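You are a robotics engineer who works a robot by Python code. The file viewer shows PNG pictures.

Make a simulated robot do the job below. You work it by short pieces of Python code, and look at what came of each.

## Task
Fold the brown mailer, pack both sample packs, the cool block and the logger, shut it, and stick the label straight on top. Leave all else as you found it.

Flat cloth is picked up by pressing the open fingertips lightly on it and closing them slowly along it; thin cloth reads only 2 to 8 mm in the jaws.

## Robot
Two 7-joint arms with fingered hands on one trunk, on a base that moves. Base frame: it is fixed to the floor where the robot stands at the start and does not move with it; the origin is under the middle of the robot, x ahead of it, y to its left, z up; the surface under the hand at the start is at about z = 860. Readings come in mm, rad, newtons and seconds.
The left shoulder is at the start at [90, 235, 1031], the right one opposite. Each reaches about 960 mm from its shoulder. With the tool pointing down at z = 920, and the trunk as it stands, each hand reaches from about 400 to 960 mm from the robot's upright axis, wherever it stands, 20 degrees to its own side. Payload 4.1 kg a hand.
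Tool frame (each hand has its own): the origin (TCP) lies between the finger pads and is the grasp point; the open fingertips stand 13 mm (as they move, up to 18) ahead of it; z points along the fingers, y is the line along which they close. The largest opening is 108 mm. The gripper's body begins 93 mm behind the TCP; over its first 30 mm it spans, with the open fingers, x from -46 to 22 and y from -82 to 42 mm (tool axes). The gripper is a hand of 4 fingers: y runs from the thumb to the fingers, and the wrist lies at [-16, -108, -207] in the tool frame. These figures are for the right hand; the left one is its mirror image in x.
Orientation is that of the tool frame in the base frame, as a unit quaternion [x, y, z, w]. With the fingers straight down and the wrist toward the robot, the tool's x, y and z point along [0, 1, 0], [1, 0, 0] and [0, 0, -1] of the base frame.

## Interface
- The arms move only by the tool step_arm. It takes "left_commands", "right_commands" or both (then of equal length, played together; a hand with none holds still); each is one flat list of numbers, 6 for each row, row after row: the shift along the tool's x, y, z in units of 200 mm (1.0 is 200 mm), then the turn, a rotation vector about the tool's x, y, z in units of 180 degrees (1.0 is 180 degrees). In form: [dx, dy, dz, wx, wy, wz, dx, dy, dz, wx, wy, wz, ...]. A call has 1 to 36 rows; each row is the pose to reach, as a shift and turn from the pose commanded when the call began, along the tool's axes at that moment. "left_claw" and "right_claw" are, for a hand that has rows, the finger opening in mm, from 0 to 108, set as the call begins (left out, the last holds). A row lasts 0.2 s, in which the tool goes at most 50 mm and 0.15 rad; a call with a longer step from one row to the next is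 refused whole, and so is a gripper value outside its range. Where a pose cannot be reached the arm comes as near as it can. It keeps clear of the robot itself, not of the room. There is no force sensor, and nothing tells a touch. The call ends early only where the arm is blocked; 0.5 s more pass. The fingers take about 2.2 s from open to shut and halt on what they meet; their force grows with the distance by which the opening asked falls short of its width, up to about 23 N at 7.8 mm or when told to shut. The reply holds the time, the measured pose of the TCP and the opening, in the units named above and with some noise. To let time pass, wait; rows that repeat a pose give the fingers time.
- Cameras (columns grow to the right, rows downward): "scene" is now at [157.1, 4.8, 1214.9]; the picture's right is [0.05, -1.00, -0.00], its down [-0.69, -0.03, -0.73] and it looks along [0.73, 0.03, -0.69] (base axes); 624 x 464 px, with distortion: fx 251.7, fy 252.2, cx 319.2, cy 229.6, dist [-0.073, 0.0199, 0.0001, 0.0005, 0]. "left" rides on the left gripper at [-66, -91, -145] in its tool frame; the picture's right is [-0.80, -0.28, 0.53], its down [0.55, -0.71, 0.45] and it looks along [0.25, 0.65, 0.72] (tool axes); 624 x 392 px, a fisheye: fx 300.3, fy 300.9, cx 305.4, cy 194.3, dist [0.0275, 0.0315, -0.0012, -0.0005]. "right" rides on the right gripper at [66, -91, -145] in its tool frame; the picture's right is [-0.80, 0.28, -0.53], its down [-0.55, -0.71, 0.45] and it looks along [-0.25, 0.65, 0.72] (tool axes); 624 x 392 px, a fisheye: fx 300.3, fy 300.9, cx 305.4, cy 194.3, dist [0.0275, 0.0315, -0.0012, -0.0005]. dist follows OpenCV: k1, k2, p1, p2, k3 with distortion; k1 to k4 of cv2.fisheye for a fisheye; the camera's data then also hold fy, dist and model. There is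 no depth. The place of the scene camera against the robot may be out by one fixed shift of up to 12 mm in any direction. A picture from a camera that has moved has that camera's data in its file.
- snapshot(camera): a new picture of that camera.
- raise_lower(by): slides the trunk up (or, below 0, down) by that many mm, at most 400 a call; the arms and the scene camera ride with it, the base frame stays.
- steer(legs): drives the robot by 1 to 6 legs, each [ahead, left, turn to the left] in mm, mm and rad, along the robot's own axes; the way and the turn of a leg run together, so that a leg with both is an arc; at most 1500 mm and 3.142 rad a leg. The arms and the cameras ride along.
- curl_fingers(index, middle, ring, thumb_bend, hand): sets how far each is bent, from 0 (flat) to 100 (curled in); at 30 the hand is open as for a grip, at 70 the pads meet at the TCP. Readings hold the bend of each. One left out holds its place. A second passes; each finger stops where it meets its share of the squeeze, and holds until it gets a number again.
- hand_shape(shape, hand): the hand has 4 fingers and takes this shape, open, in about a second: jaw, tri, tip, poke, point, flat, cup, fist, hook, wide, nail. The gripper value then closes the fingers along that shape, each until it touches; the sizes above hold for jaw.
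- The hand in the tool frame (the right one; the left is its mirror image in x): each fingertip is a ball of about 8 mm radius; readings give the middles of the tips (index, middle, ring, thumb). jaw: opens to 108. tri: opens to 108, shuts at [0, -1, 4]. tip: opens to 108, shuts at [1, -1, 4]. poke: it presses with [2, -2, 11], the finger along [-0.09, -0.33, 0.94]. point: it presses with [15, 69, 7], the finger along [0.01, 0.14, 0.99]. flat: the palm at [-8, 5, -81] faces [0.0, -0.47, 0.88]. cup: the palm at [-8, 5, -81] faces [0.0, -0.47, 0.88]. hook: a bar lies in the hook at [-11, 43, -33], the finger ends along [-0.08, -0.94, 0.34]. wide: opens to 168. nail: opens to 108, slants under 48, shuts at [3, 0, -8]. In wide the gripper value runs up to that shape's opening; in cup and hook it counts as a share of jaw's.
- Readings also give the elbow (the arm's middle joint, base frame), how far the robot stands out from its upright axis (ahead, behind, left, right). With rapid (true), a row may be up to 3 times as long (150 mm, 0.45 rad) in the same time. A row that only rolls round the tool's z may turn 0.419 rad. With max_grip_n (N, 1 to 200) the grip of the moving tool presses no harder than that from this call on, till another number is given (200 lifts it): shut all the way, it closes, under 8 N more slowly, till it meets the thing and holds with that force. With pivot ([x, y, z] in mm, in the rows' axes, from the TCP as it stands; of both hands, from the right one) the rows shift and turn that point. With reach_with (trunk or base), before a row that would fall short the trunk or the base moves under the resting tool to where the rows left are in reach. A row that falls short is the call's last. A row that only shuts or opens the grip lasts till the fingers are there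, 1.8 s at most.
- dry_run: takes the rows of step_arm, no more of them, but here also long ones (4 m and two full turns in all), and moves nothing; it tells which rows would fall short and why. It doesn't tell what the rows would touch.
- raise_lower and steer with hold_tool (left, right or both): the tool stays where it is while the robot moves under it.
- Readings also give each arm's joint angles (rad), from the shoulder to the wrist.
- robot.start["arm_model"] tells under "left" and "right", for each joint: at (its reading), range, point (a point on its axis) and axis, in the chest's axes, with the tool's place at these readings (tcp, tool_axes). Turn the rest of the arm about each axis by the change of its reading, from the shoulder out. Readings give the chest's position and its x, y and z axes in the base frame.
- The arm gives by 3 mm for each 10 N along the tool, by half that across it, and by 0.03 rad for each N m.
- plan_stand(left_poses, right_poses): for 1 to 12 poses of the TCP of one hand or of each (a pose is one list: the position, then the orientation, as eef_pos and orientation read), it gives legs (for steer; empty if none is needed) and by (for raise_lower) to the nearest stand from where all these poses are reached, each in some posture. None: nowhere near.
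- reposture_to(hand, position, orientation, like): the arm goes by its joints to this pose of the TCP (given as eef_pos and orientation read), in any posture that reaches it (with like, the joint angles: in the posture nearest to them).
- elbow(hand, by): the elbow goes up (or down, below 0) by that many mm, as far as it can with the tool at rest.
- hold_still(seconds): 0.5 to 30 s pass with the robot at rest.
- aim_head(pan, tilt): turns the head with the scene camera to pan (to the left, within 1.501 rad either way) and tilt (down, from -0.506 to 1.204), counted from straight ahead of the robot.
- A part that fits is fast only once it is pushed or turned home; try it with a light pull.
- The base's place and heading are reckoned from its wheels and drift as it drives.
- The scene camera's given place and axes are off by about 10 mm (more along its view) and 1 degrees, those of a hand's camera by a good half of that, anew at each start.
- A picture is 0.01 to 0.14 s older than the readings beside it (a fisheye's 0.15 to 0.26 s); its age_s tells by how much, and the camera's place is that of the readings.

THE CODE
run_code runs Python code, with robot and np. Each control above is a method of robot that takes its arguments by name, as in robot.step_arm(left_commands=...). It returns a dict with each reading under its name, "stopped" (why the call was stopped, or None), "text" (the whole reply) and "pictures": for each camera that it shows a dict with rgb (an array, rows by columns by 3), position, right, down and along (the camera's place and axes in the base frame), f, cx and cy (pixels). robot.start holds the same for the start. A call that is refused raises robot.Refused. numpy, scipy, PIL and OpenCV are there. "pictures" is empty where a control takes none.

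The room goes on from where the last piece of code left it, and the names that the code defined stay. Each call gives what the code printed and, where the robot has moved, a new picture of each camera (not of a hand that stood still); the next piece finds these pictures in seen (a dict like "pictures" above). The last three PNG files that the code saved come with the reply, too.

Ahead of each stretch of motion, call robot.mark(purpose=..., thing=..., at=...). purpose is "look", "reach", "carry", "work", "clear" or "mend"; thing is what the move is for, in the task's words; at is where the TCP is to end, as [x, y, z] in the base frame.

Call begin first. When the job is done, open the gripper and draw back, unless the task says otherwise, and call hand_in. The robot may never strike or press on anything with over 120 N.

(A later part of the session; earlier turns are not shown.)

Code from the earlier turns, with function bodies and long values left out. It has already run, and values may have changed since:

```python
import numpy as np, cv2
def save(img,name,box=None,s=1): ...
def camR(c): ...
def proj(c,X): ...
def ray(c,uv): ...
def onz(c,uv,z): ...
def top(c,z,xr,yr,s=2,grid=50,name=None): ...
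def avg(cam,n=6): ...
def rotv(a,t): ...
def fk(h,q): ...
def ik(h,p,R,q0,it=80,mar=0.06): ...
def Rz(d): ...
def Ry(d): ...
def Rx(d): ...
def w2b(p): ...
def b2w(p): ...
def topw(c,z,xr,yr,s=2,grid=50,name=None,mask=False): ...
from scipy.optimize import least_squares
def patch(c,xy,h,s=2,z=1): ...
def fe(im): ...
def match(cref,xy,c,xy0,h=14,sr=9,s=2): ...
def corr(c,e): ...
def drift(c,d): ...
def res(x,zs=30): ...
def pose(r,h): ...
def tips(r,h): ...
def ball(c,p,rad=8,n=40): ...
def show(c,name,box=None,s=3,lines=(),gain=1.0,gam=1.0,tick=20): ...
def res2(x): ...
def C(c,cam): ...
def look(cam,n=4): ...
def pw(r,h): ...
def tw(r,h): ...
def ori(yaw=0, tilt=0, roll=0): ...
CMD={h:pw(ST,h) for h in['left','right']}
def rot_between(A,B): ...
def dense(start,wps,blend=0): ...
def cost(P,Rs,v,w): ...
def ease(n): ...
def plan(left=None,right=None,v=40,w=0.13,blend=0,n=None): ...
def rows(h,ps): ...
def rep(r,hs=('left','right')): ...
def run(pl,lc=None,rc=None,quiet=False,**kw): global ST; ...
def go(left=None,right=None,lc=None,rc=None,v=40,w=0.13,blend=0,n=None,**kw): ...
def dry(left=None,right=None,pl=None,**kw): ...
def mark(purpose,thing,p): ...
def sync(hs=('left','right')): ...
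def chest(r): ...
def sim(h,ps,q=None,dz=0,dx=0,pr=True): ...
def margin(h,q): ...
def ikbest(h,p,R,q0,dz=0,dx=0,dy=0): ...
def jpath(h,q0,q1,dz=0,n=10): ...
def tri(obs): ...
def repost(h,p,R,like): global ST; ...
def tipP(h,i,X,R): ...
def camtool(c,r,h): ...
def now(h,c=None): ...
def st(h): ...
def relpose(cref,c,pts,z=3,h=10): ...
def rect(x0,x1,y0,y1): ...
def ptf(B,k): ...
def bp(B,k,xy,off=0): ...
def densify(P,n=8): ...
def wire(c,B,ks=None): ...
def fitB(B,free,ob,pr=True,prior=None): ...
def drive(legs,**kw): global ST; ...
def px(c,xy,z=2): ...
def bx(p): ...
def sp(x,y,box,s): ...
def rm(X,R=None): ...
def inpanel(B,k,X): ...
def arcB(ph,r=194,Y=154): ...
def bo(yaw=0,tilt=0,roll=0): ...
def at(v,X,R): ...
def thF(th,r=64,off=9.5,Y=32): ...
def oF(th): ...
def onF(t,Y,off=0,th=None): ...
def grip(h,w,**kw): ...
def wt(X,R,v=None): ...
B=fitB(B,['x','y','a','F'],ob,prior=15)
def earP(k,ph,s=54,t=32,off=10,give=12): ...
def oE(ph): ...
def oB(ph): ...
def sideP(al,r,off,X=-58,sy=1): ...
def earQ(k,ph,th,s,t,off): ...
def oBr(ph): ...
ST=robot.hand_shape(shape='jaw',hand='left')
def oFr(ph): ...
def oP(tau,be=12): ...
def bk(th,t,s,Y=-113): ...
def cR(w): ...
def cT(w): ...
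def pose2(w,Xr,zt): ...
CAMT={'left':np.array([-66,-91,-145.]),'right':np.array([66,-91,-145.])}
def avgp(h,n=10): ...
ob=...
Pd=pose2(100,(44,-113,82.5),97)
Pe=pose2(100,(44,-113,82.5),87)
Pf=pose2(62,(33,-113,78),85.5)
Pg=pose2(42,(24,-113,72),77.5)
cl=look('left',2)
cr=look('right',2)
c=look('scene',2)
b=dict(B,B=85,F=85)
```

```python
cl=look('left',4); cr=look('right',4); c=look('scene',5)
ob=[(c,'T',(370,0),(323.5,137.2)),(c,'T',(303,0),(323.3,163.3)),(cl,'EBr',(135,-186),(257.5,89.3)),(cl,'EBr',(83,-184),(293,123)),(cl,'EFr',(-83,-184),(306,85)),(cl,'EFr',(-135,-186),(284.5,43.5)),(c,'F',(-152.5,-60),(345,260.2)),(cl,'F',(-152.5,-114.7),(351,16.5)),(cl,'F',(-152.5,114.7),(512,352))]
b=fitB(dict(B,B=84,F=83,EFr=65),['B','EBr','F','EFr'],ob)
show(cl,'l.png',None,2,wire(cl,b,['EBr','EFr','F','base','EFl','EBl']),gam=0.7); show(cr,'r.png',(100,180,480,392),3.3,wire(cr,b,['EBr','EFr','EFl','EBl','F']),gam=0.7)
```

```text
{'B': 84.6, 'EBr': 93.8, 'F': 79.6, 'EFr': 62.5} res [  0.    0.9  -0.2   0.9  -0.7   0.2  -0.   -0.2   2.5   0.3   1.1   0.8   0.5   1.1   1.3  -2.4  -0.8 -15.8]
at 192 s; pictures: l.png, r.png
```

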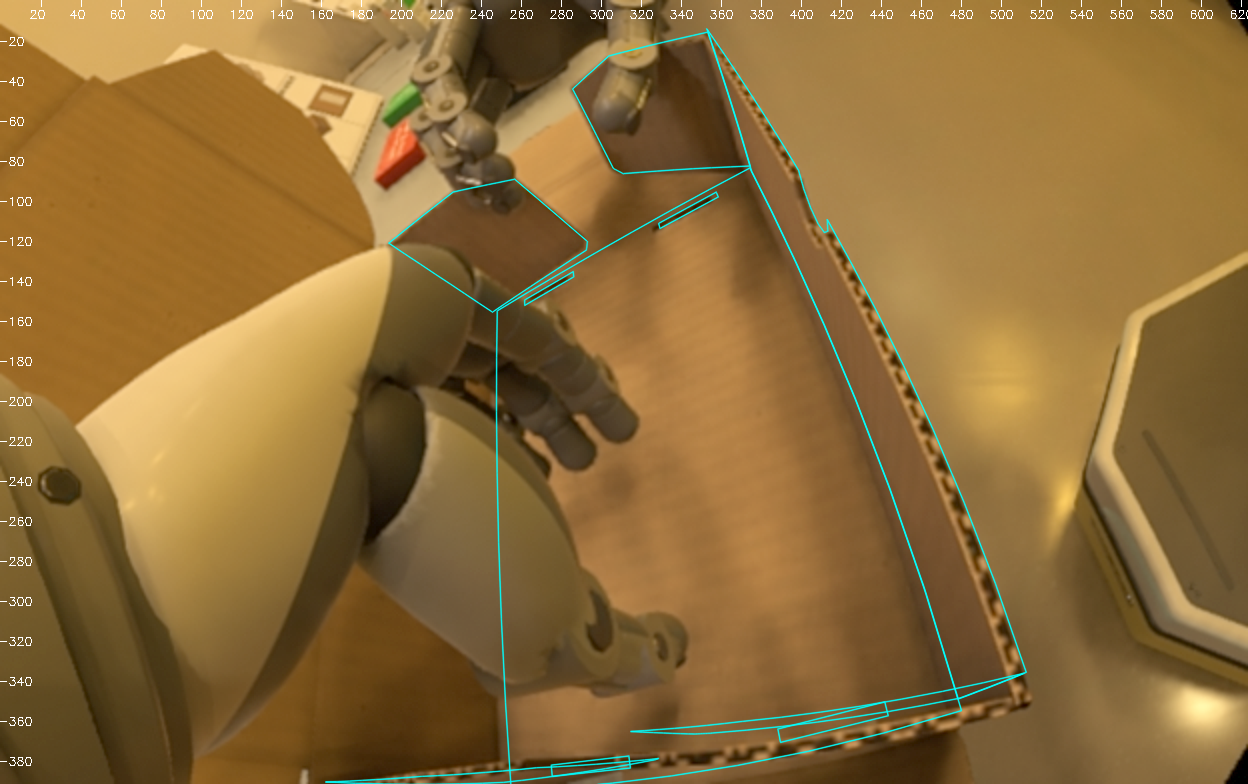

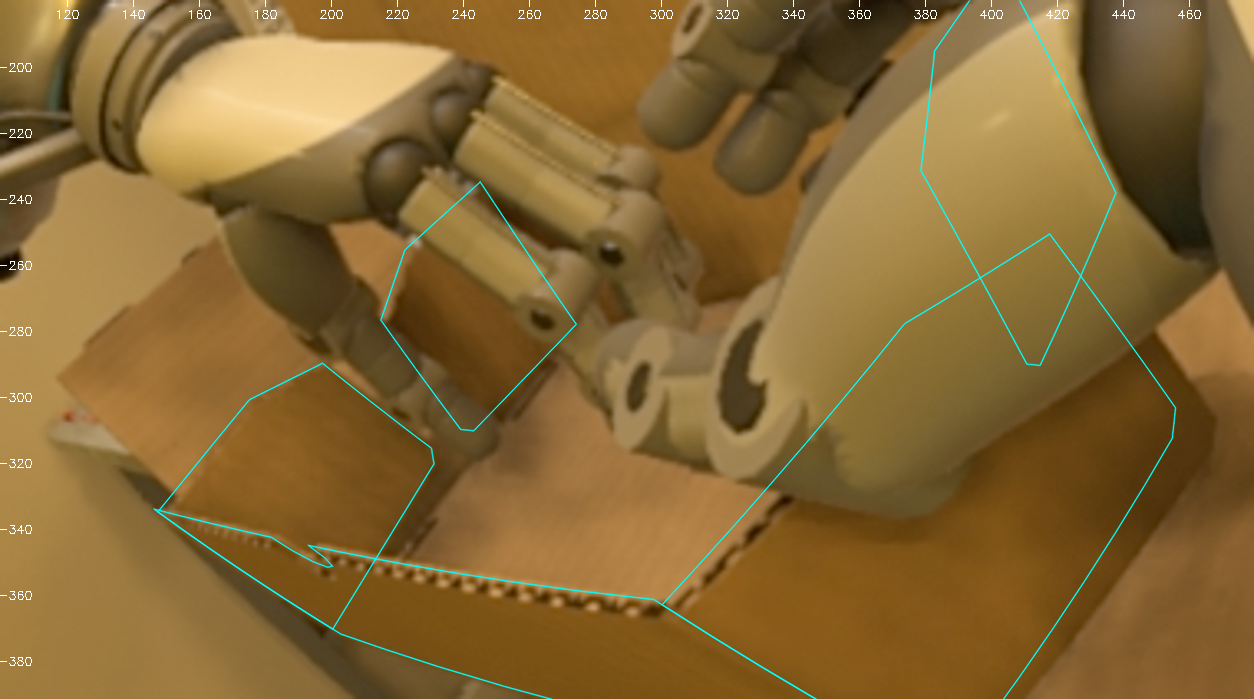

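```python
B.update(B=84.6,F=80,EFr=62)
Ph=pose2(34,(21,-113,69.3),73.3)
def fT(w,h='left'): return np.array([10 if h=='left' else -10,w/2+8,4.])
def rollP(al,be,r,off=9.5,sy=1,X=0):
    d=lambda a: np.array([np.cos(np.radians(a)),np.sin(np.radians(a))])
    p=np.array([118,B['z']])+75.5*d(al)+6.3*d(al+be/2)+r*d(al+be)+off*d(al+be-90)
    return (X,sy*p[0],p[1])
def LP(w,tau,X): return at(fT(w),X,bo(-90,tau))
wl1=[(bx((-4,44,125)),bo(-80,2)),(bx((-10,160,190)),bo(-88,20)),LP(90,38,(0,262,150)),LP(90,40,rollP(49,3,64,22))]
wlA=[LP(90,40,rollP(al,3,63,np.interp(al,[49,70],[16,9.5]))) for al in range(49,92,6)]
wlB=[LP(np.interp(be,[0,70],[90,76]),np.interp(be,[0,70],[40,26]),rollP(91,be,np.interp(be,[0,70],[62,52]))) for be in range(10,71,10)]
wlC=[LP(np.interp(be,[70,135],[76,55]),np.interp(be,[70,135],[26,10]),rollP(90,be,53)) for be in np.linspace(80,135,6)]
wlD=[LP(np.interp(be,[135,175],[55,14]),np.interp(be,[135,175],[10,2]),rollP(90,be,53)) for be in np.linspace(145,175,4)]
pl=plan(left=wl1,v=40,blend=30); sim('left',pl['left']); r=dry(left=wl1+wlA+wlB+wlC+wlD)
for p,R in pl['left']: print(p.round(),'f',(p+R@fT(80)).round(),'th',(p+R@[6,-48,3]).round())
```

```text
w 34 tau 19.6 thumb box [ -56.4 -106.7   73.3]
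left worst 0.2 q [ 1.23  1.06 -2.2   1.29  0.5   1.26  0.57] elbow [-419.  532.  398.]
22 every row is in reach
left fingertips at the last pose, as now bent (base frame): [[373.0, 396.0, 886.0], [392.0, 400.0, 886.0], [409.0, 403.0, 890.0], [370.0, 472.0, 884.0]]
[-171.   73.   43.] f [-151.   29.   40.] th [-177.  121.   40.]
[-173.   74.   72.] f [-152.   29.   69.] th [-177.  122.   68.]
[-174.   77.  110.] f [-155.   32.  107.] th [-178.  125.  106.]
[-177.  100.  139.] f [-159.   54.  140.] th [-179.  148.  131.]
[-179.  133.  158.] f [-163.   87.  163.] th [-180.  180.  146.]
[-182.  167.  176.] f [-168.  120.  186.] th [-180.  212.  160.]
[-184.  204.  182.] f [-171.  158.  196.] th [-181.  247.  161.]
[-185.  239.  167.] f [-173.  194.  185.] th [-181.  281.  144.]
[-186.  273.  151.] f [-174.  230.  171.] th [-182.  313.  124.]
[-187.  308.  134.] f [-176.  266.  158.] th [-182.  346.  105.]
[-187.  325.  105.] f [-176.  285.  132.] th [-182.  361.   73.]
[-187.  310.   81.] f [-176.  270.  108.] th [-182.  345.   48.]
[-187.  302.   70.] f [-176.  263.   97.] th [-182.  337.   36.]
at 192 s; pictures: scene
```

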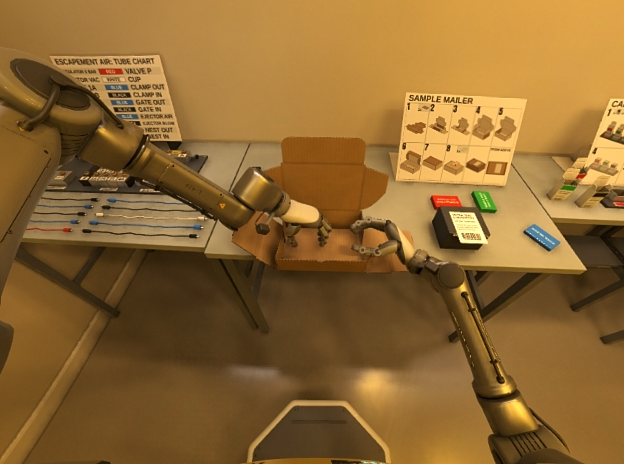

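```python
mark('reach','left side wall of the mailer',wl1[-1][0])
pl=plan(left=wl1,v=40,blend=30); pl['right']=plan(right=[Ph],n=4)['right']; pl['right']+=[pl['right'][-1]]*(len(pl['left'])-4)
r=run(pl,lc=90,rc=34)
cl=look('left',2); cr=look('right',3); c=look('scene',4)
b=dict(B,B=87,F=86)
show(cl,'l.png',None,2,wire(cl,b,['F','Sl','Il','B','L','Wl']),gam=0.7); show(cr,'r.png',(100,140,480,392),3.3,wire(cr,b,['EFr','EFl','EBl','F','Sl','Il']),gam=0.7); show(c,'s.png',(220,110,440,300),5,wire(c,b,['base','B','EBr','F','EFr','L','T','EFl','EBl','Il']))
print(ST['right_fingertips'],ST['right_bend'])
```

```text
t 195.8 rows 13
left tcp [-186.6  303.1   67.6] err [ 0.2  1.  -1.9] [-0.1 -0.2 -0. ] w 91.2 q [ 1.17  1.09 -2.07  1.28  0.41  1.24  0.62] elb [-432.  542.  384.]
   tips [[-194.8, 260.4, 98.0], [-175.7, 259.6, 98.8], [-158.7, 262.9, 101.8], [-181.6, 341.7, 30.2]]
right tcp [-192.1  -52.9   86.2] err [1.4 1.6 6.3] [-0.4  0.3  0.1] w 31.0 q [ 0.01  0.32 -0.15  1.96  1.52 -0.66  0.1 ] elb [-635. -339.   56.]
   tips [[-172.4, -46.1, 101.2], [-166.5, -50.2, 85.6], [-160.3, -57.7, 70.6], [-210.8, -51.2, 78.7]]
[[8.7, 23.8, 4.5], [-8.4, 24.1, 3.9], [-25.8, 24.8, -0.2], [-0.4, -20.0, 2.4]] [57.0, 58.0, 57.0, 60.0]
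at 196 s; pictures: scene, right, left, l.png, r.png, s.png
```

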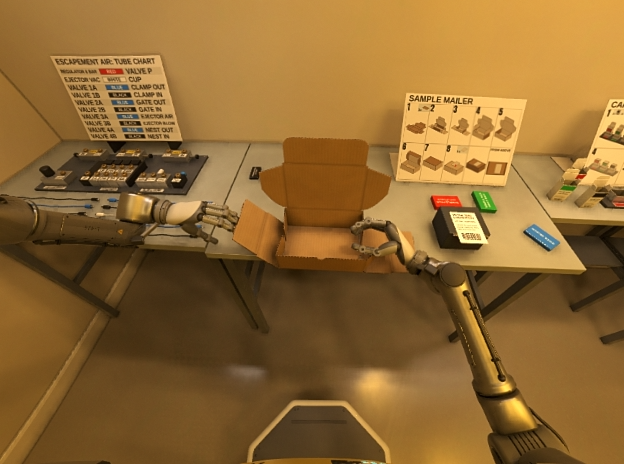

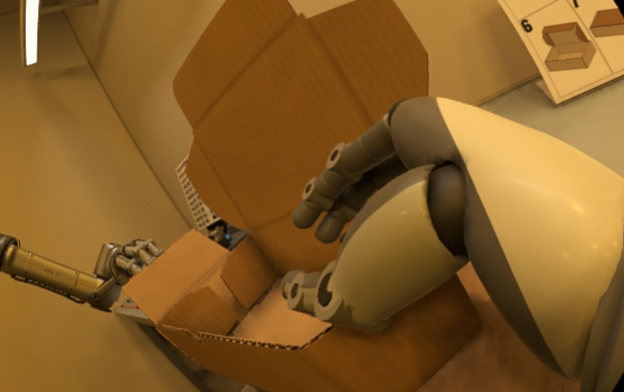

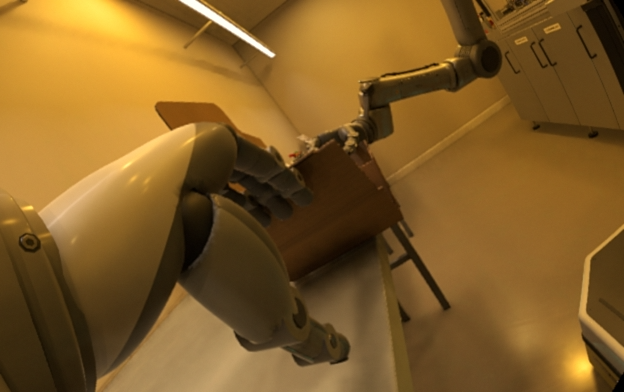

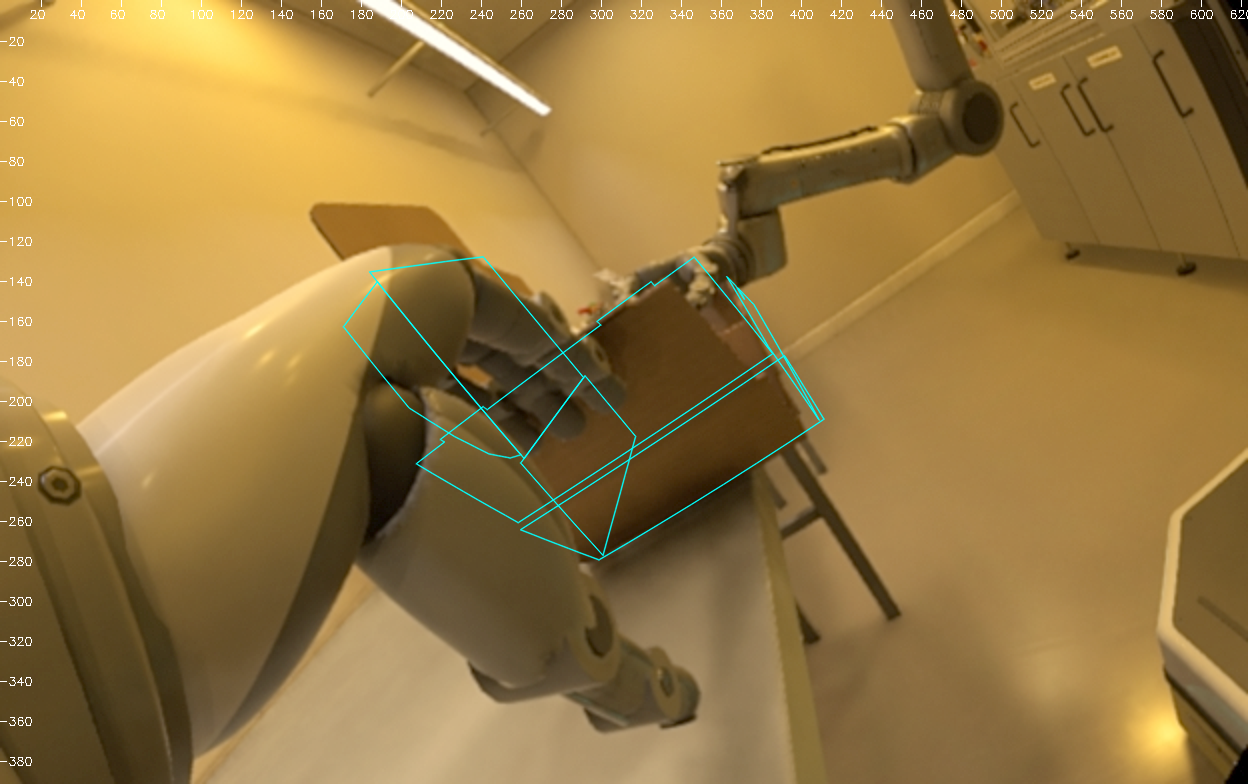

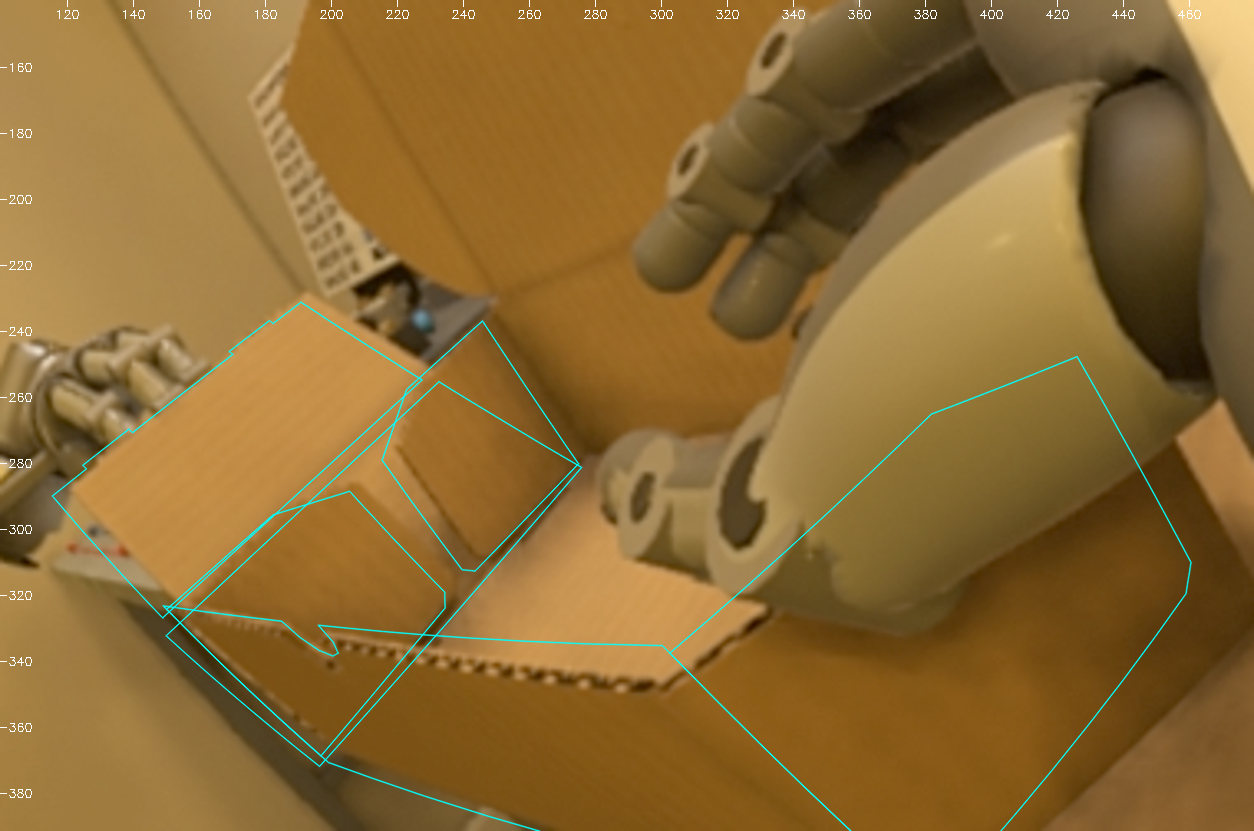

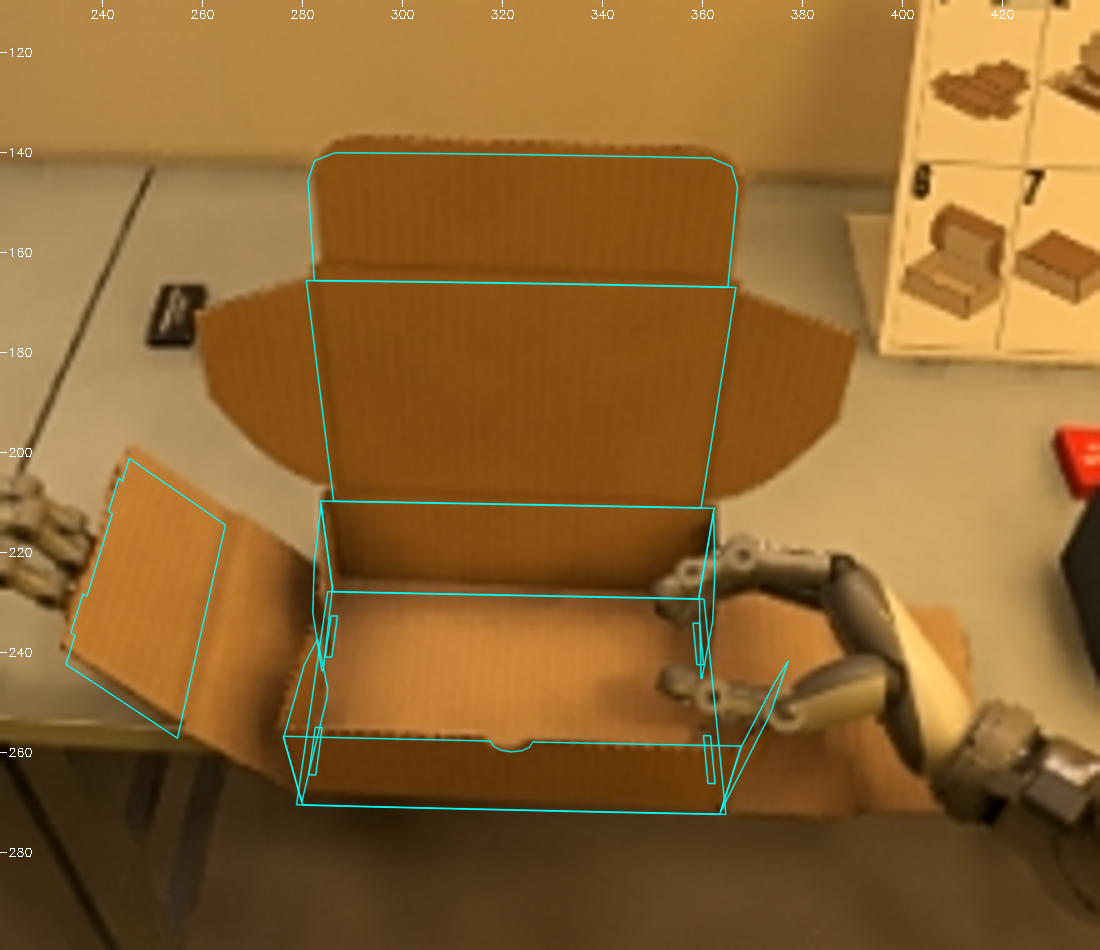

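```python
avgp('right')
cl=look('left',3); cr=look('right',4); c=look('scene',6)
show(c,'s.png',(225,125,405,285),7,gam=0.8,tick=10)
show(cr,'r.png',(110,200,350,392),5,gam=0.7,tick=10)
show(cl,'l.png',(260,110,440,300),5,gam=0.6,tick=10)
```

```text
right cam err [0.8 0.7 5.2] sd [0. 0. 0.]
at 196 s; pictures: s.png, r.png, l.png
```

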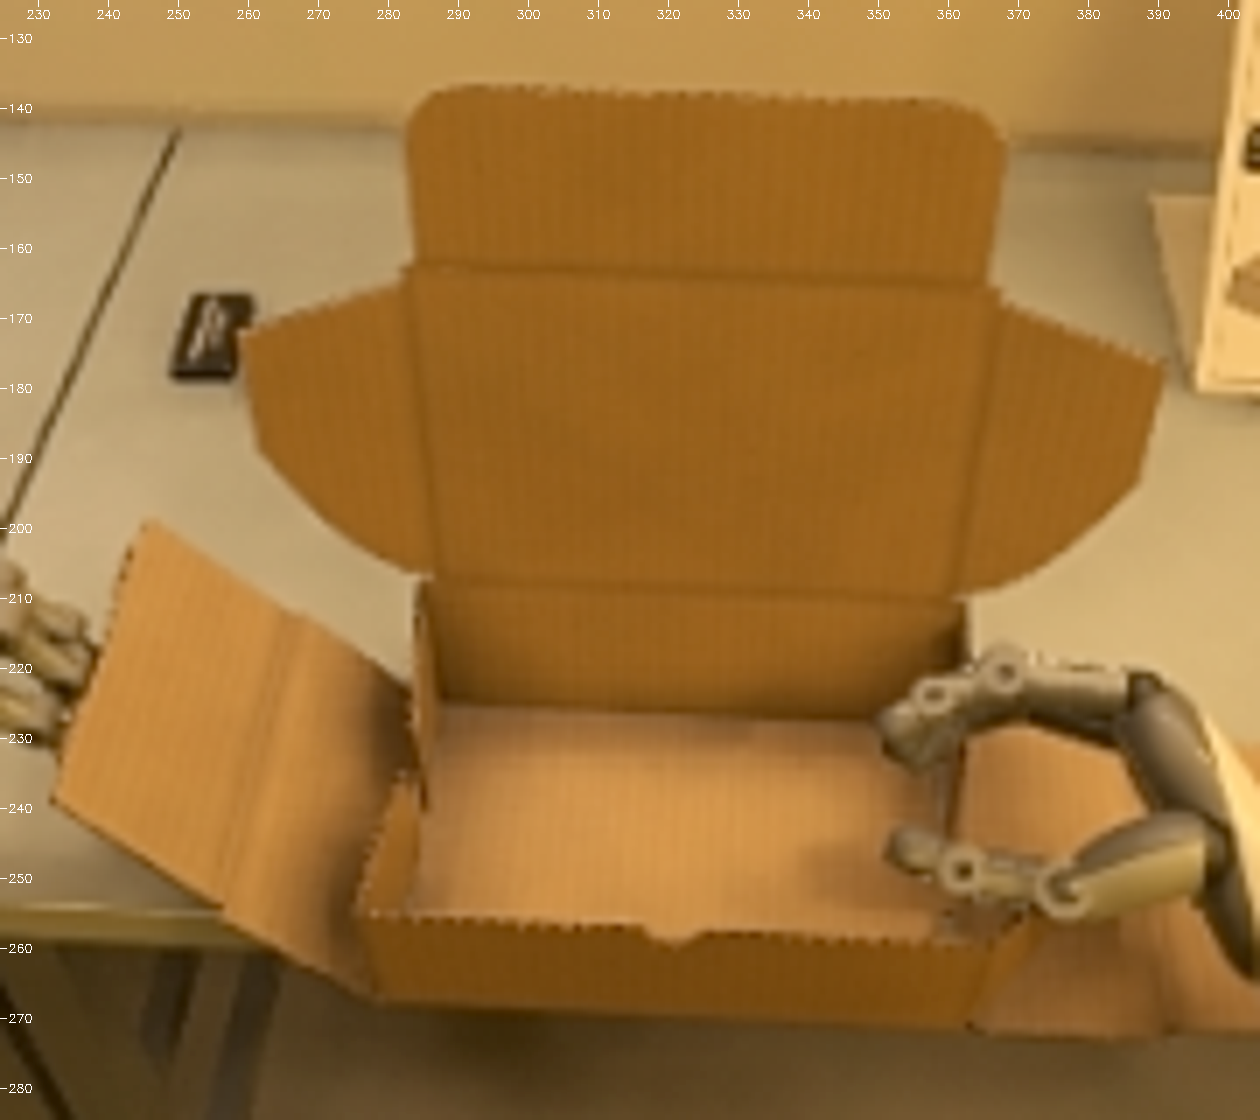

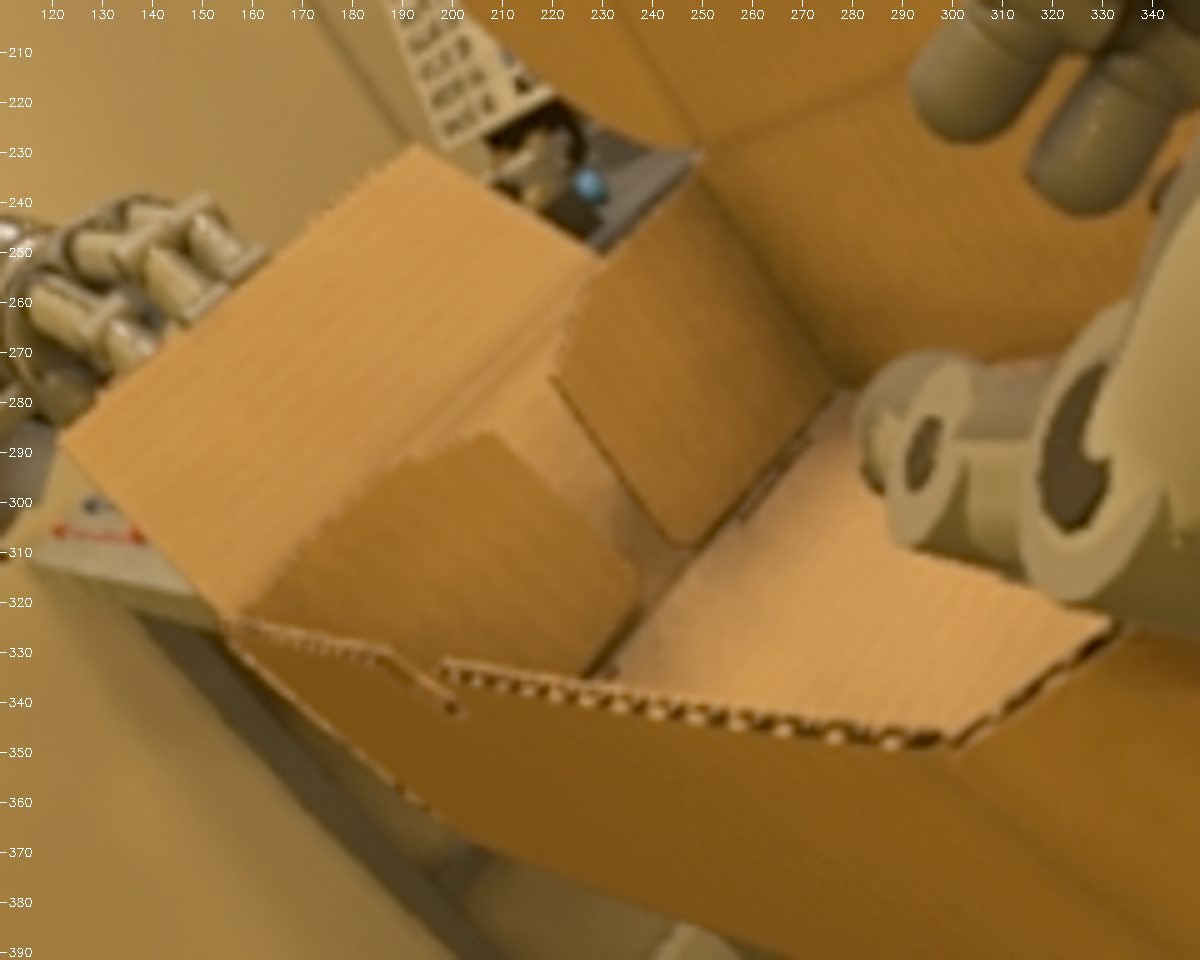

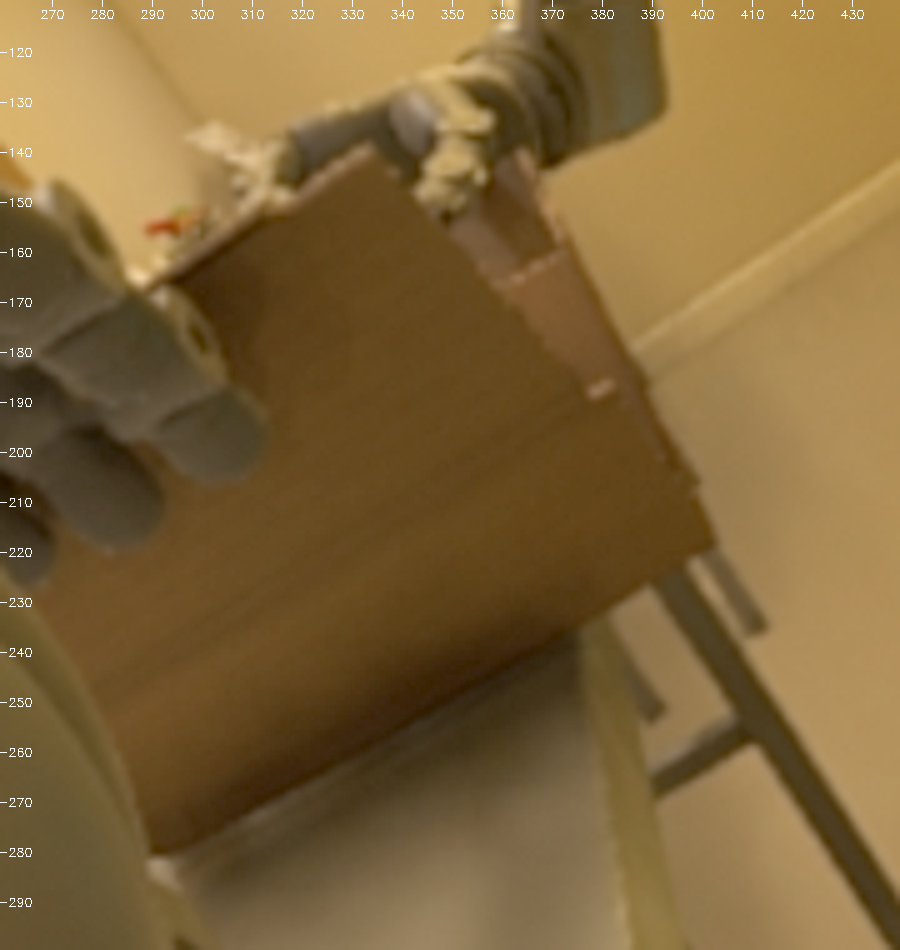

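```python
ob=[(c,'T',(370,0),(325,138)),(c,'L',(303,107),(282.5,162.3)),(c,'L',(303,-107),(366.8,165.3)),(c,'Wr',(272,-172),(390.8,176)),(c,'Wl',(272,172),(259,172.3)),(c,'B',(154,114.7),(284.3,207.3)),(c,'B',(154,-114.7),(362.3,210.3)),
(c,'F',(-152.5,114.7),(276,255)),(c,'F',(-152.5,-114.7),(367.5,259.5)),(c,'F',(-77,114.7),(279.3,267.7)),(c,'F',(-77,-114.7),(363.5,271.3)),(c,'Il',(-72,271.8),(232,239)),(c,'Il',(72,271.8),(246,199)),
(cr,'F',(-152.5,-114.7),(301,348)),(cr,'F',(-152.5,114.7),(155,324)),(cr,'F',(-152.5,-10.5),(198,332.5)),(cr,'B',(154,114.7),(249.5,232.5)),(cr,'Il',(72,271.8),(193,228)),(cr,'Il',(-72,271.8),(121,287.5)),(cr,'EFl',(-135,186),(208,285.5)),(cr,'EBl',(135,186),(220,275)),(cr,'EBl',(83,184),(246,309.5)),(cr,'EFl',(-83,184),(237,318)),
(cl,'Sl',(-79.5,118),(402.5,218.5)),(cl,'Il',(-72,271.8),(333.5,138.5)),(cl,'Sl',(-79.5,193.5),(382,189))]
b=fitB(dict(B,B=85,F=84,roll=0),['x','y','a','z','pitch','roll','B','F','Sl','EFl','EBl'],ob)
show(cr,'r.png',(110,200,350,392),5,wire(cr,b,['EFl','EBl','F','Sl','Il','B']),gam=0.7,tick=10);show(cl,'l.png',(260,110,440,300),5,wire(cl,b,['F','Sl','Il']),gam=0.6,tick=10)
```

```text
{'x': -162.5, 'y': 33.7, 'a': 0.1, 'z': -1.7, 'pitch': -0.8, 'roll': 0.4, 'B': 85.2, 'F': 82.0, 'Sl': 48.3, 'EFl': 98.7, 'EBl': 90.6} res [ 0.1  0.9 -0.4  0.8 -0.   0.9 -0.8  1.7 -0.2  0.5 -0.1  0.2 -0.2  0.3 -0.9  1.3 -1.6  1.  -0.1  0.2 -2.   0.4  1.2  0.4  0.6 -0.4 -0.3 -0.9 -1.3 -0.4  2.   0.7  0.7
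 -1.2  2.8 -0.8  1.2 -1.2 -0.6 -0.3  0.4 -1.3 -0.7 -2.5  1.2 -2.5  3.8 -0.9  3.   0.5  2.5 -2. ]
at 196 s; pictures: r.png, l.png
```

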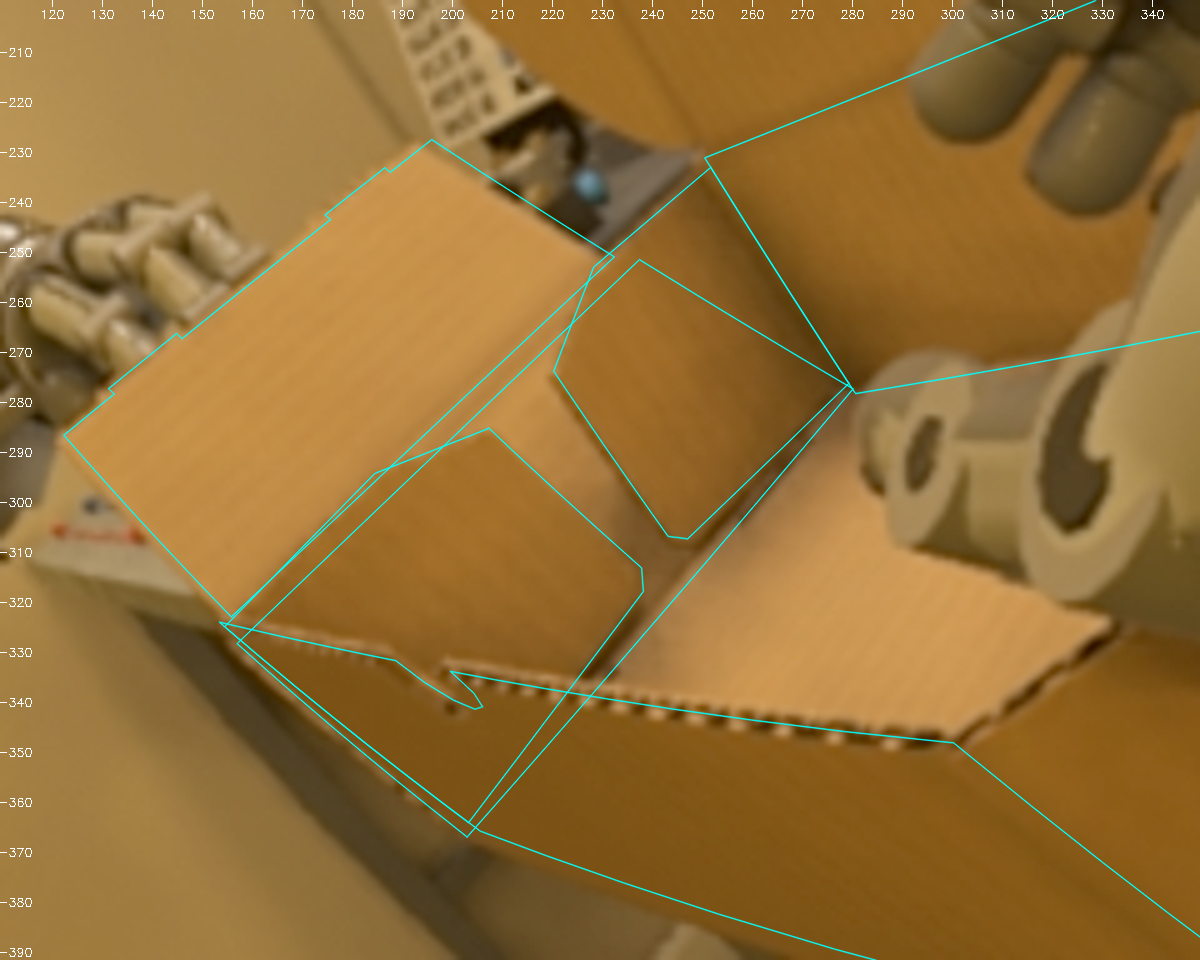

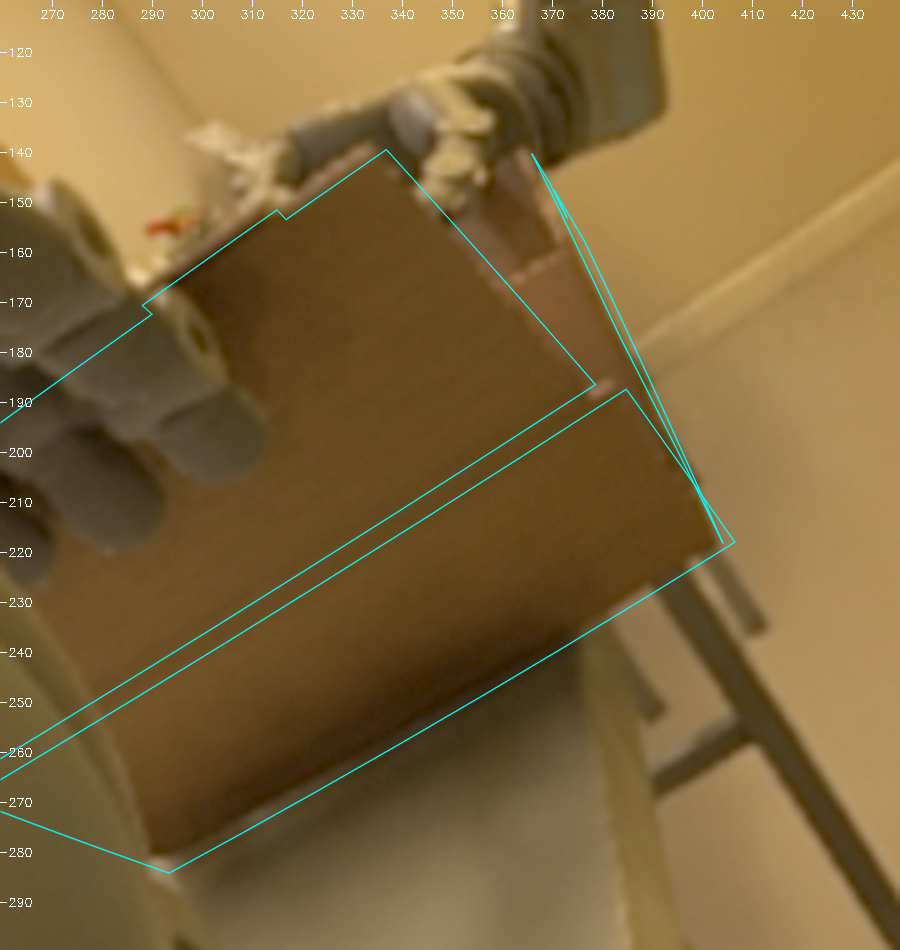

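```python
B=fitB(dict(B,B=85,F=84,roll=0,pitch=0),['x','y','a','B','F','Sl','EFl','EBl'],ob)
B['y']=32.0
wlA=[LP(90,40,rollP(al,3,63,np.interp(al,[49,70],[16,9.5]))) for al in range(49,92,6)]
wlB=[LP(np.interp(be,[0,70],[90,76]),np.interp(be,[0,70],[40,26]),rollP(91,be,np.interp(be,[0,70],[62,52]))) for be in range(10,71,10)]
mark('work','left side wall of the mailer',wlB[-1][0])
r=go(left=wlA+wlB[:2],v=20)
cl=look('left',2); cr=look('right',3); c=look('scene',4)
b=dict(B,Sl=91,Pl=10,Il=10)
show(cl,'l.png',(160,60,520,392),3,wire(cl,b,['F','Sl','Il','Wl']),gam=0.6); show(cr,'r.png',(100,160,380,392),4,wire(cr,b,['EFl','EBl','F','Sl','Il']),gam=0.7); show(c,'s.png',(220,110,440,300),5,wire(c,b,['base','B','F','L','T','Sl','Il']))
```

```text
{'x': -160.5, 'y': 30.2, 'a': 0.9, 'B': 87.3, 'F': 77.8, 'Sl': 46.9, 'EFl': 118.6, 'EBl': 88.6} res [-0.   0.8 -0.5  1.2  0.5  0.1 -0.1  0.5 -0.4  1.1  0.4  0.1  0.5 -0.9  0.3  2.   0.3  0.3  1.3 -0.6 -0.2 -1.6  1.5  0.   0.4 -0.3 -1.3 -6.1 -4.9  0.1 -1.7 -0.7  0.1
 -2.1  3.5 -0.1  1.5 -1.9 -0.6  0.6  0.1 -0.9 -0.2 -2.7  5.3 -1.5  1.  -4.6  1.7  0.5  0.4 -4.3]
t 198.3 rows 10
left tcp [-174.5  178.9  114.2] err [-1.7  0.3 -1.2] [-0.2 -0.   0. ] w 91.0 q [ 1.33  1.04 -2.04  1.57  0.43  0.88  0.7 ] elb [-401.  518.  427.]
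   tips [[-182.0, 134.7, 140.3], [-164.0, 133.2, 142.3], [-146.9, 136.1, 145.4], [-169.3, 219.9, 79.6]]
at 198 s; pictures: scene, left, l.png, r.png, s.png
```

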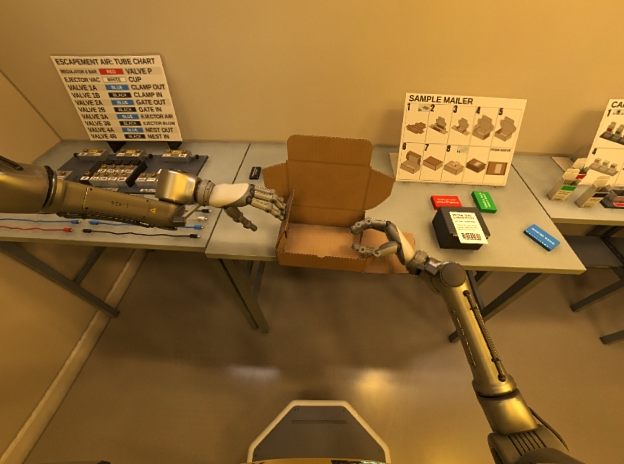

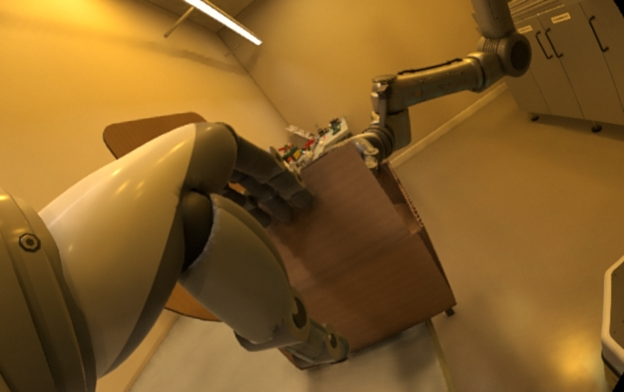

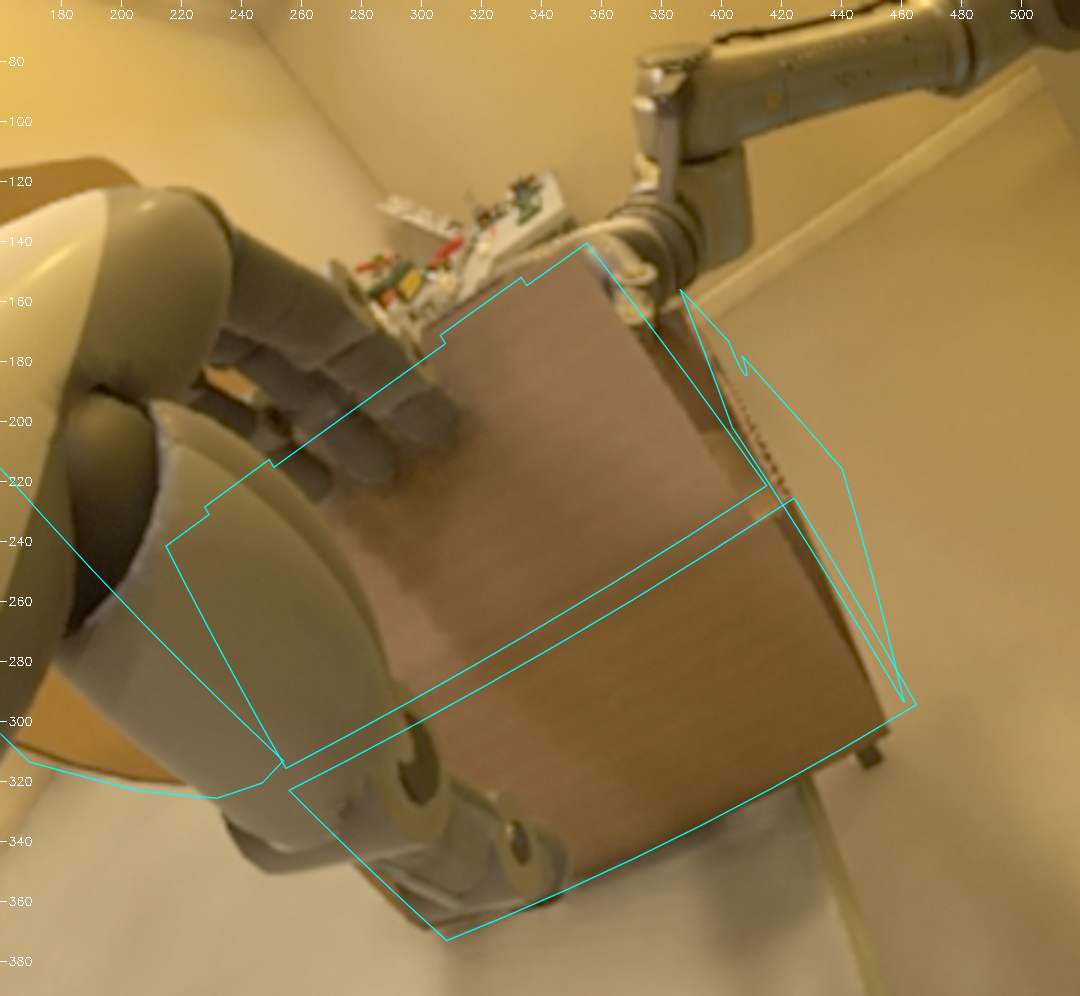

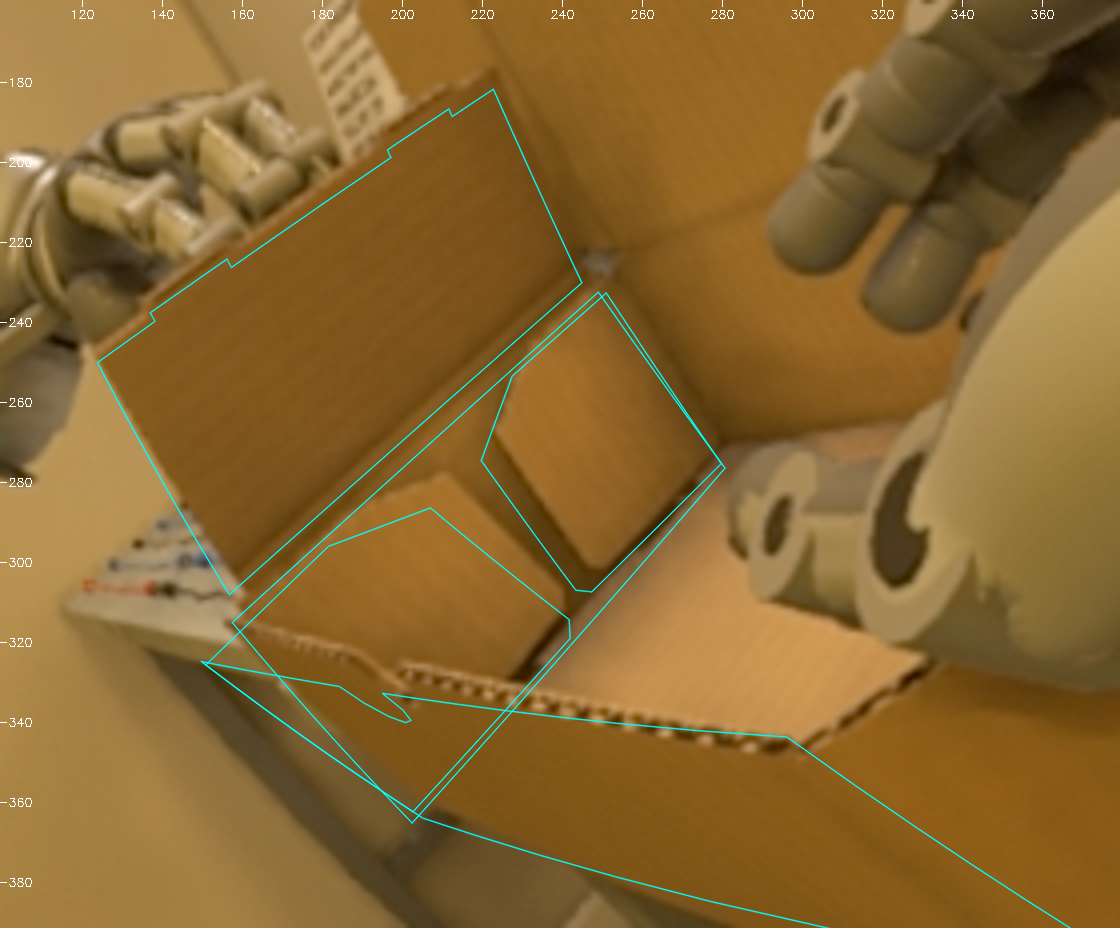

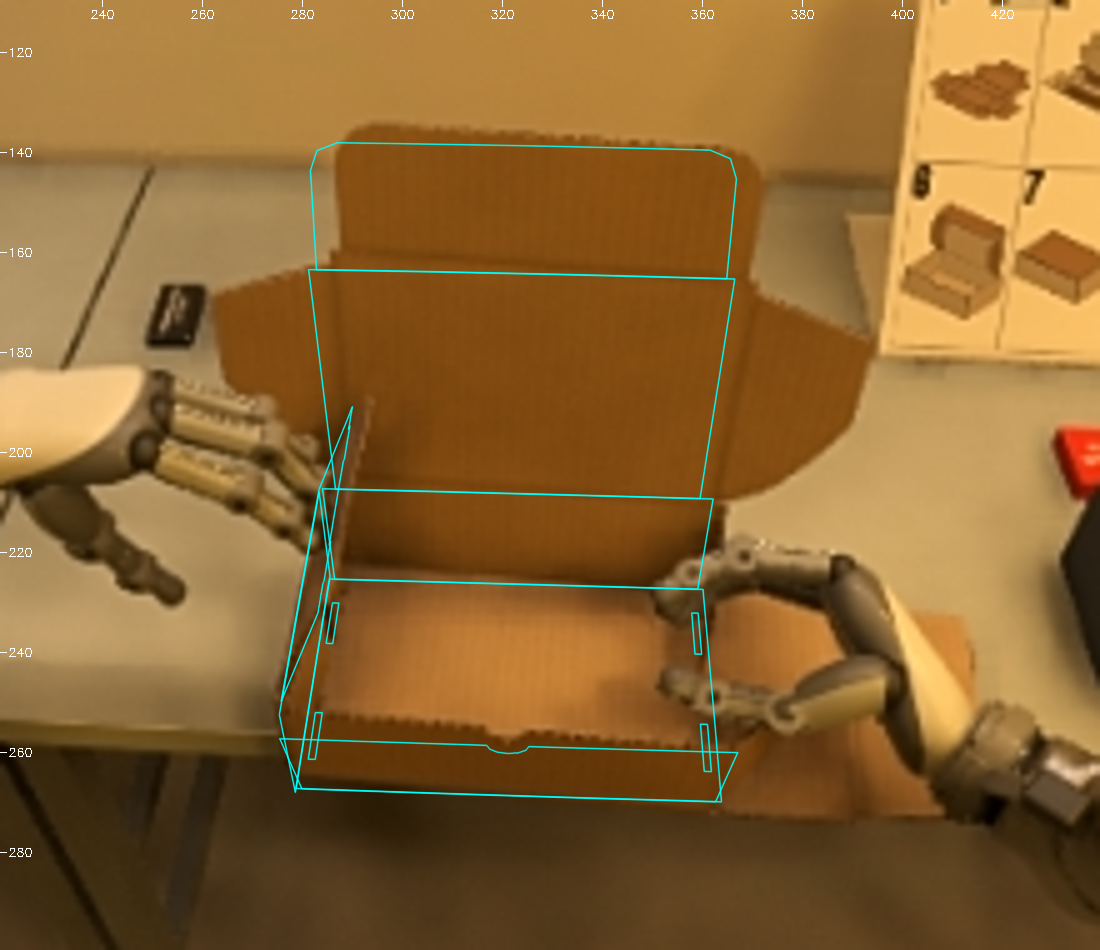

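```python
cl=look('left',3); cr=look('right',4); c=look('scene',6)
show(c,'s.png',(245,125,425,285),7,gam=0.8,tick=10)
show(cr,'r.png',(110,165,350,392),5,gam=0.7,tick=10)
show(cl,'l.png',(260,130,480,380),4.5,gam=0.6,tick=10)
def fitC(B,free,ob,prior={},cs=2.5,pr=True):
    cams=[];[cams.append(o[0]) for o in ob if not any(o[0] is k for k in cams)]
    def mk(v):
        b=dict(B);b.update(zip(free,[float(a) for a in v]))
        if 'roll' in free and 'z' not in free: b['z']=1.8+118*abs(np.sin(np.radians(b['roll'])))
        return b
    def f(v):
        b=mk(v);o=v[len(free):].reshape(-1,3);res=[]
        for c,k,xy,uv in ob:
            i=[j for j,q in enumerate(cams) if q is c][0]
            res.append(proj(c,w2b(bp(b,k,xy,0)-o[i]))[0]-uv)
        return np.concatenate(res+[np.array([(b[k]-B.get(k,0))/prior.get(k,100) for k in free]),o.ravel()/cs*0.7])
    s=least_squares(f,np.r_[[B.get(k,0) for k in free],np.zeros(3*len(cams))],loss='soft_l1');b=mk(s.x)
    if pr: print({k:round(b[k],1) for k in free},'z',round(b['z'],1),'cam',[(c['cam'],o.round(1)) for c,o in zip(cams,s.x[len(free):].reshape(-1,3))],'res',s.fun[:2*len(ob)].round(1))
    return b
```

```text
at 198 s; pictures: s.png, r.png, l.png
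```

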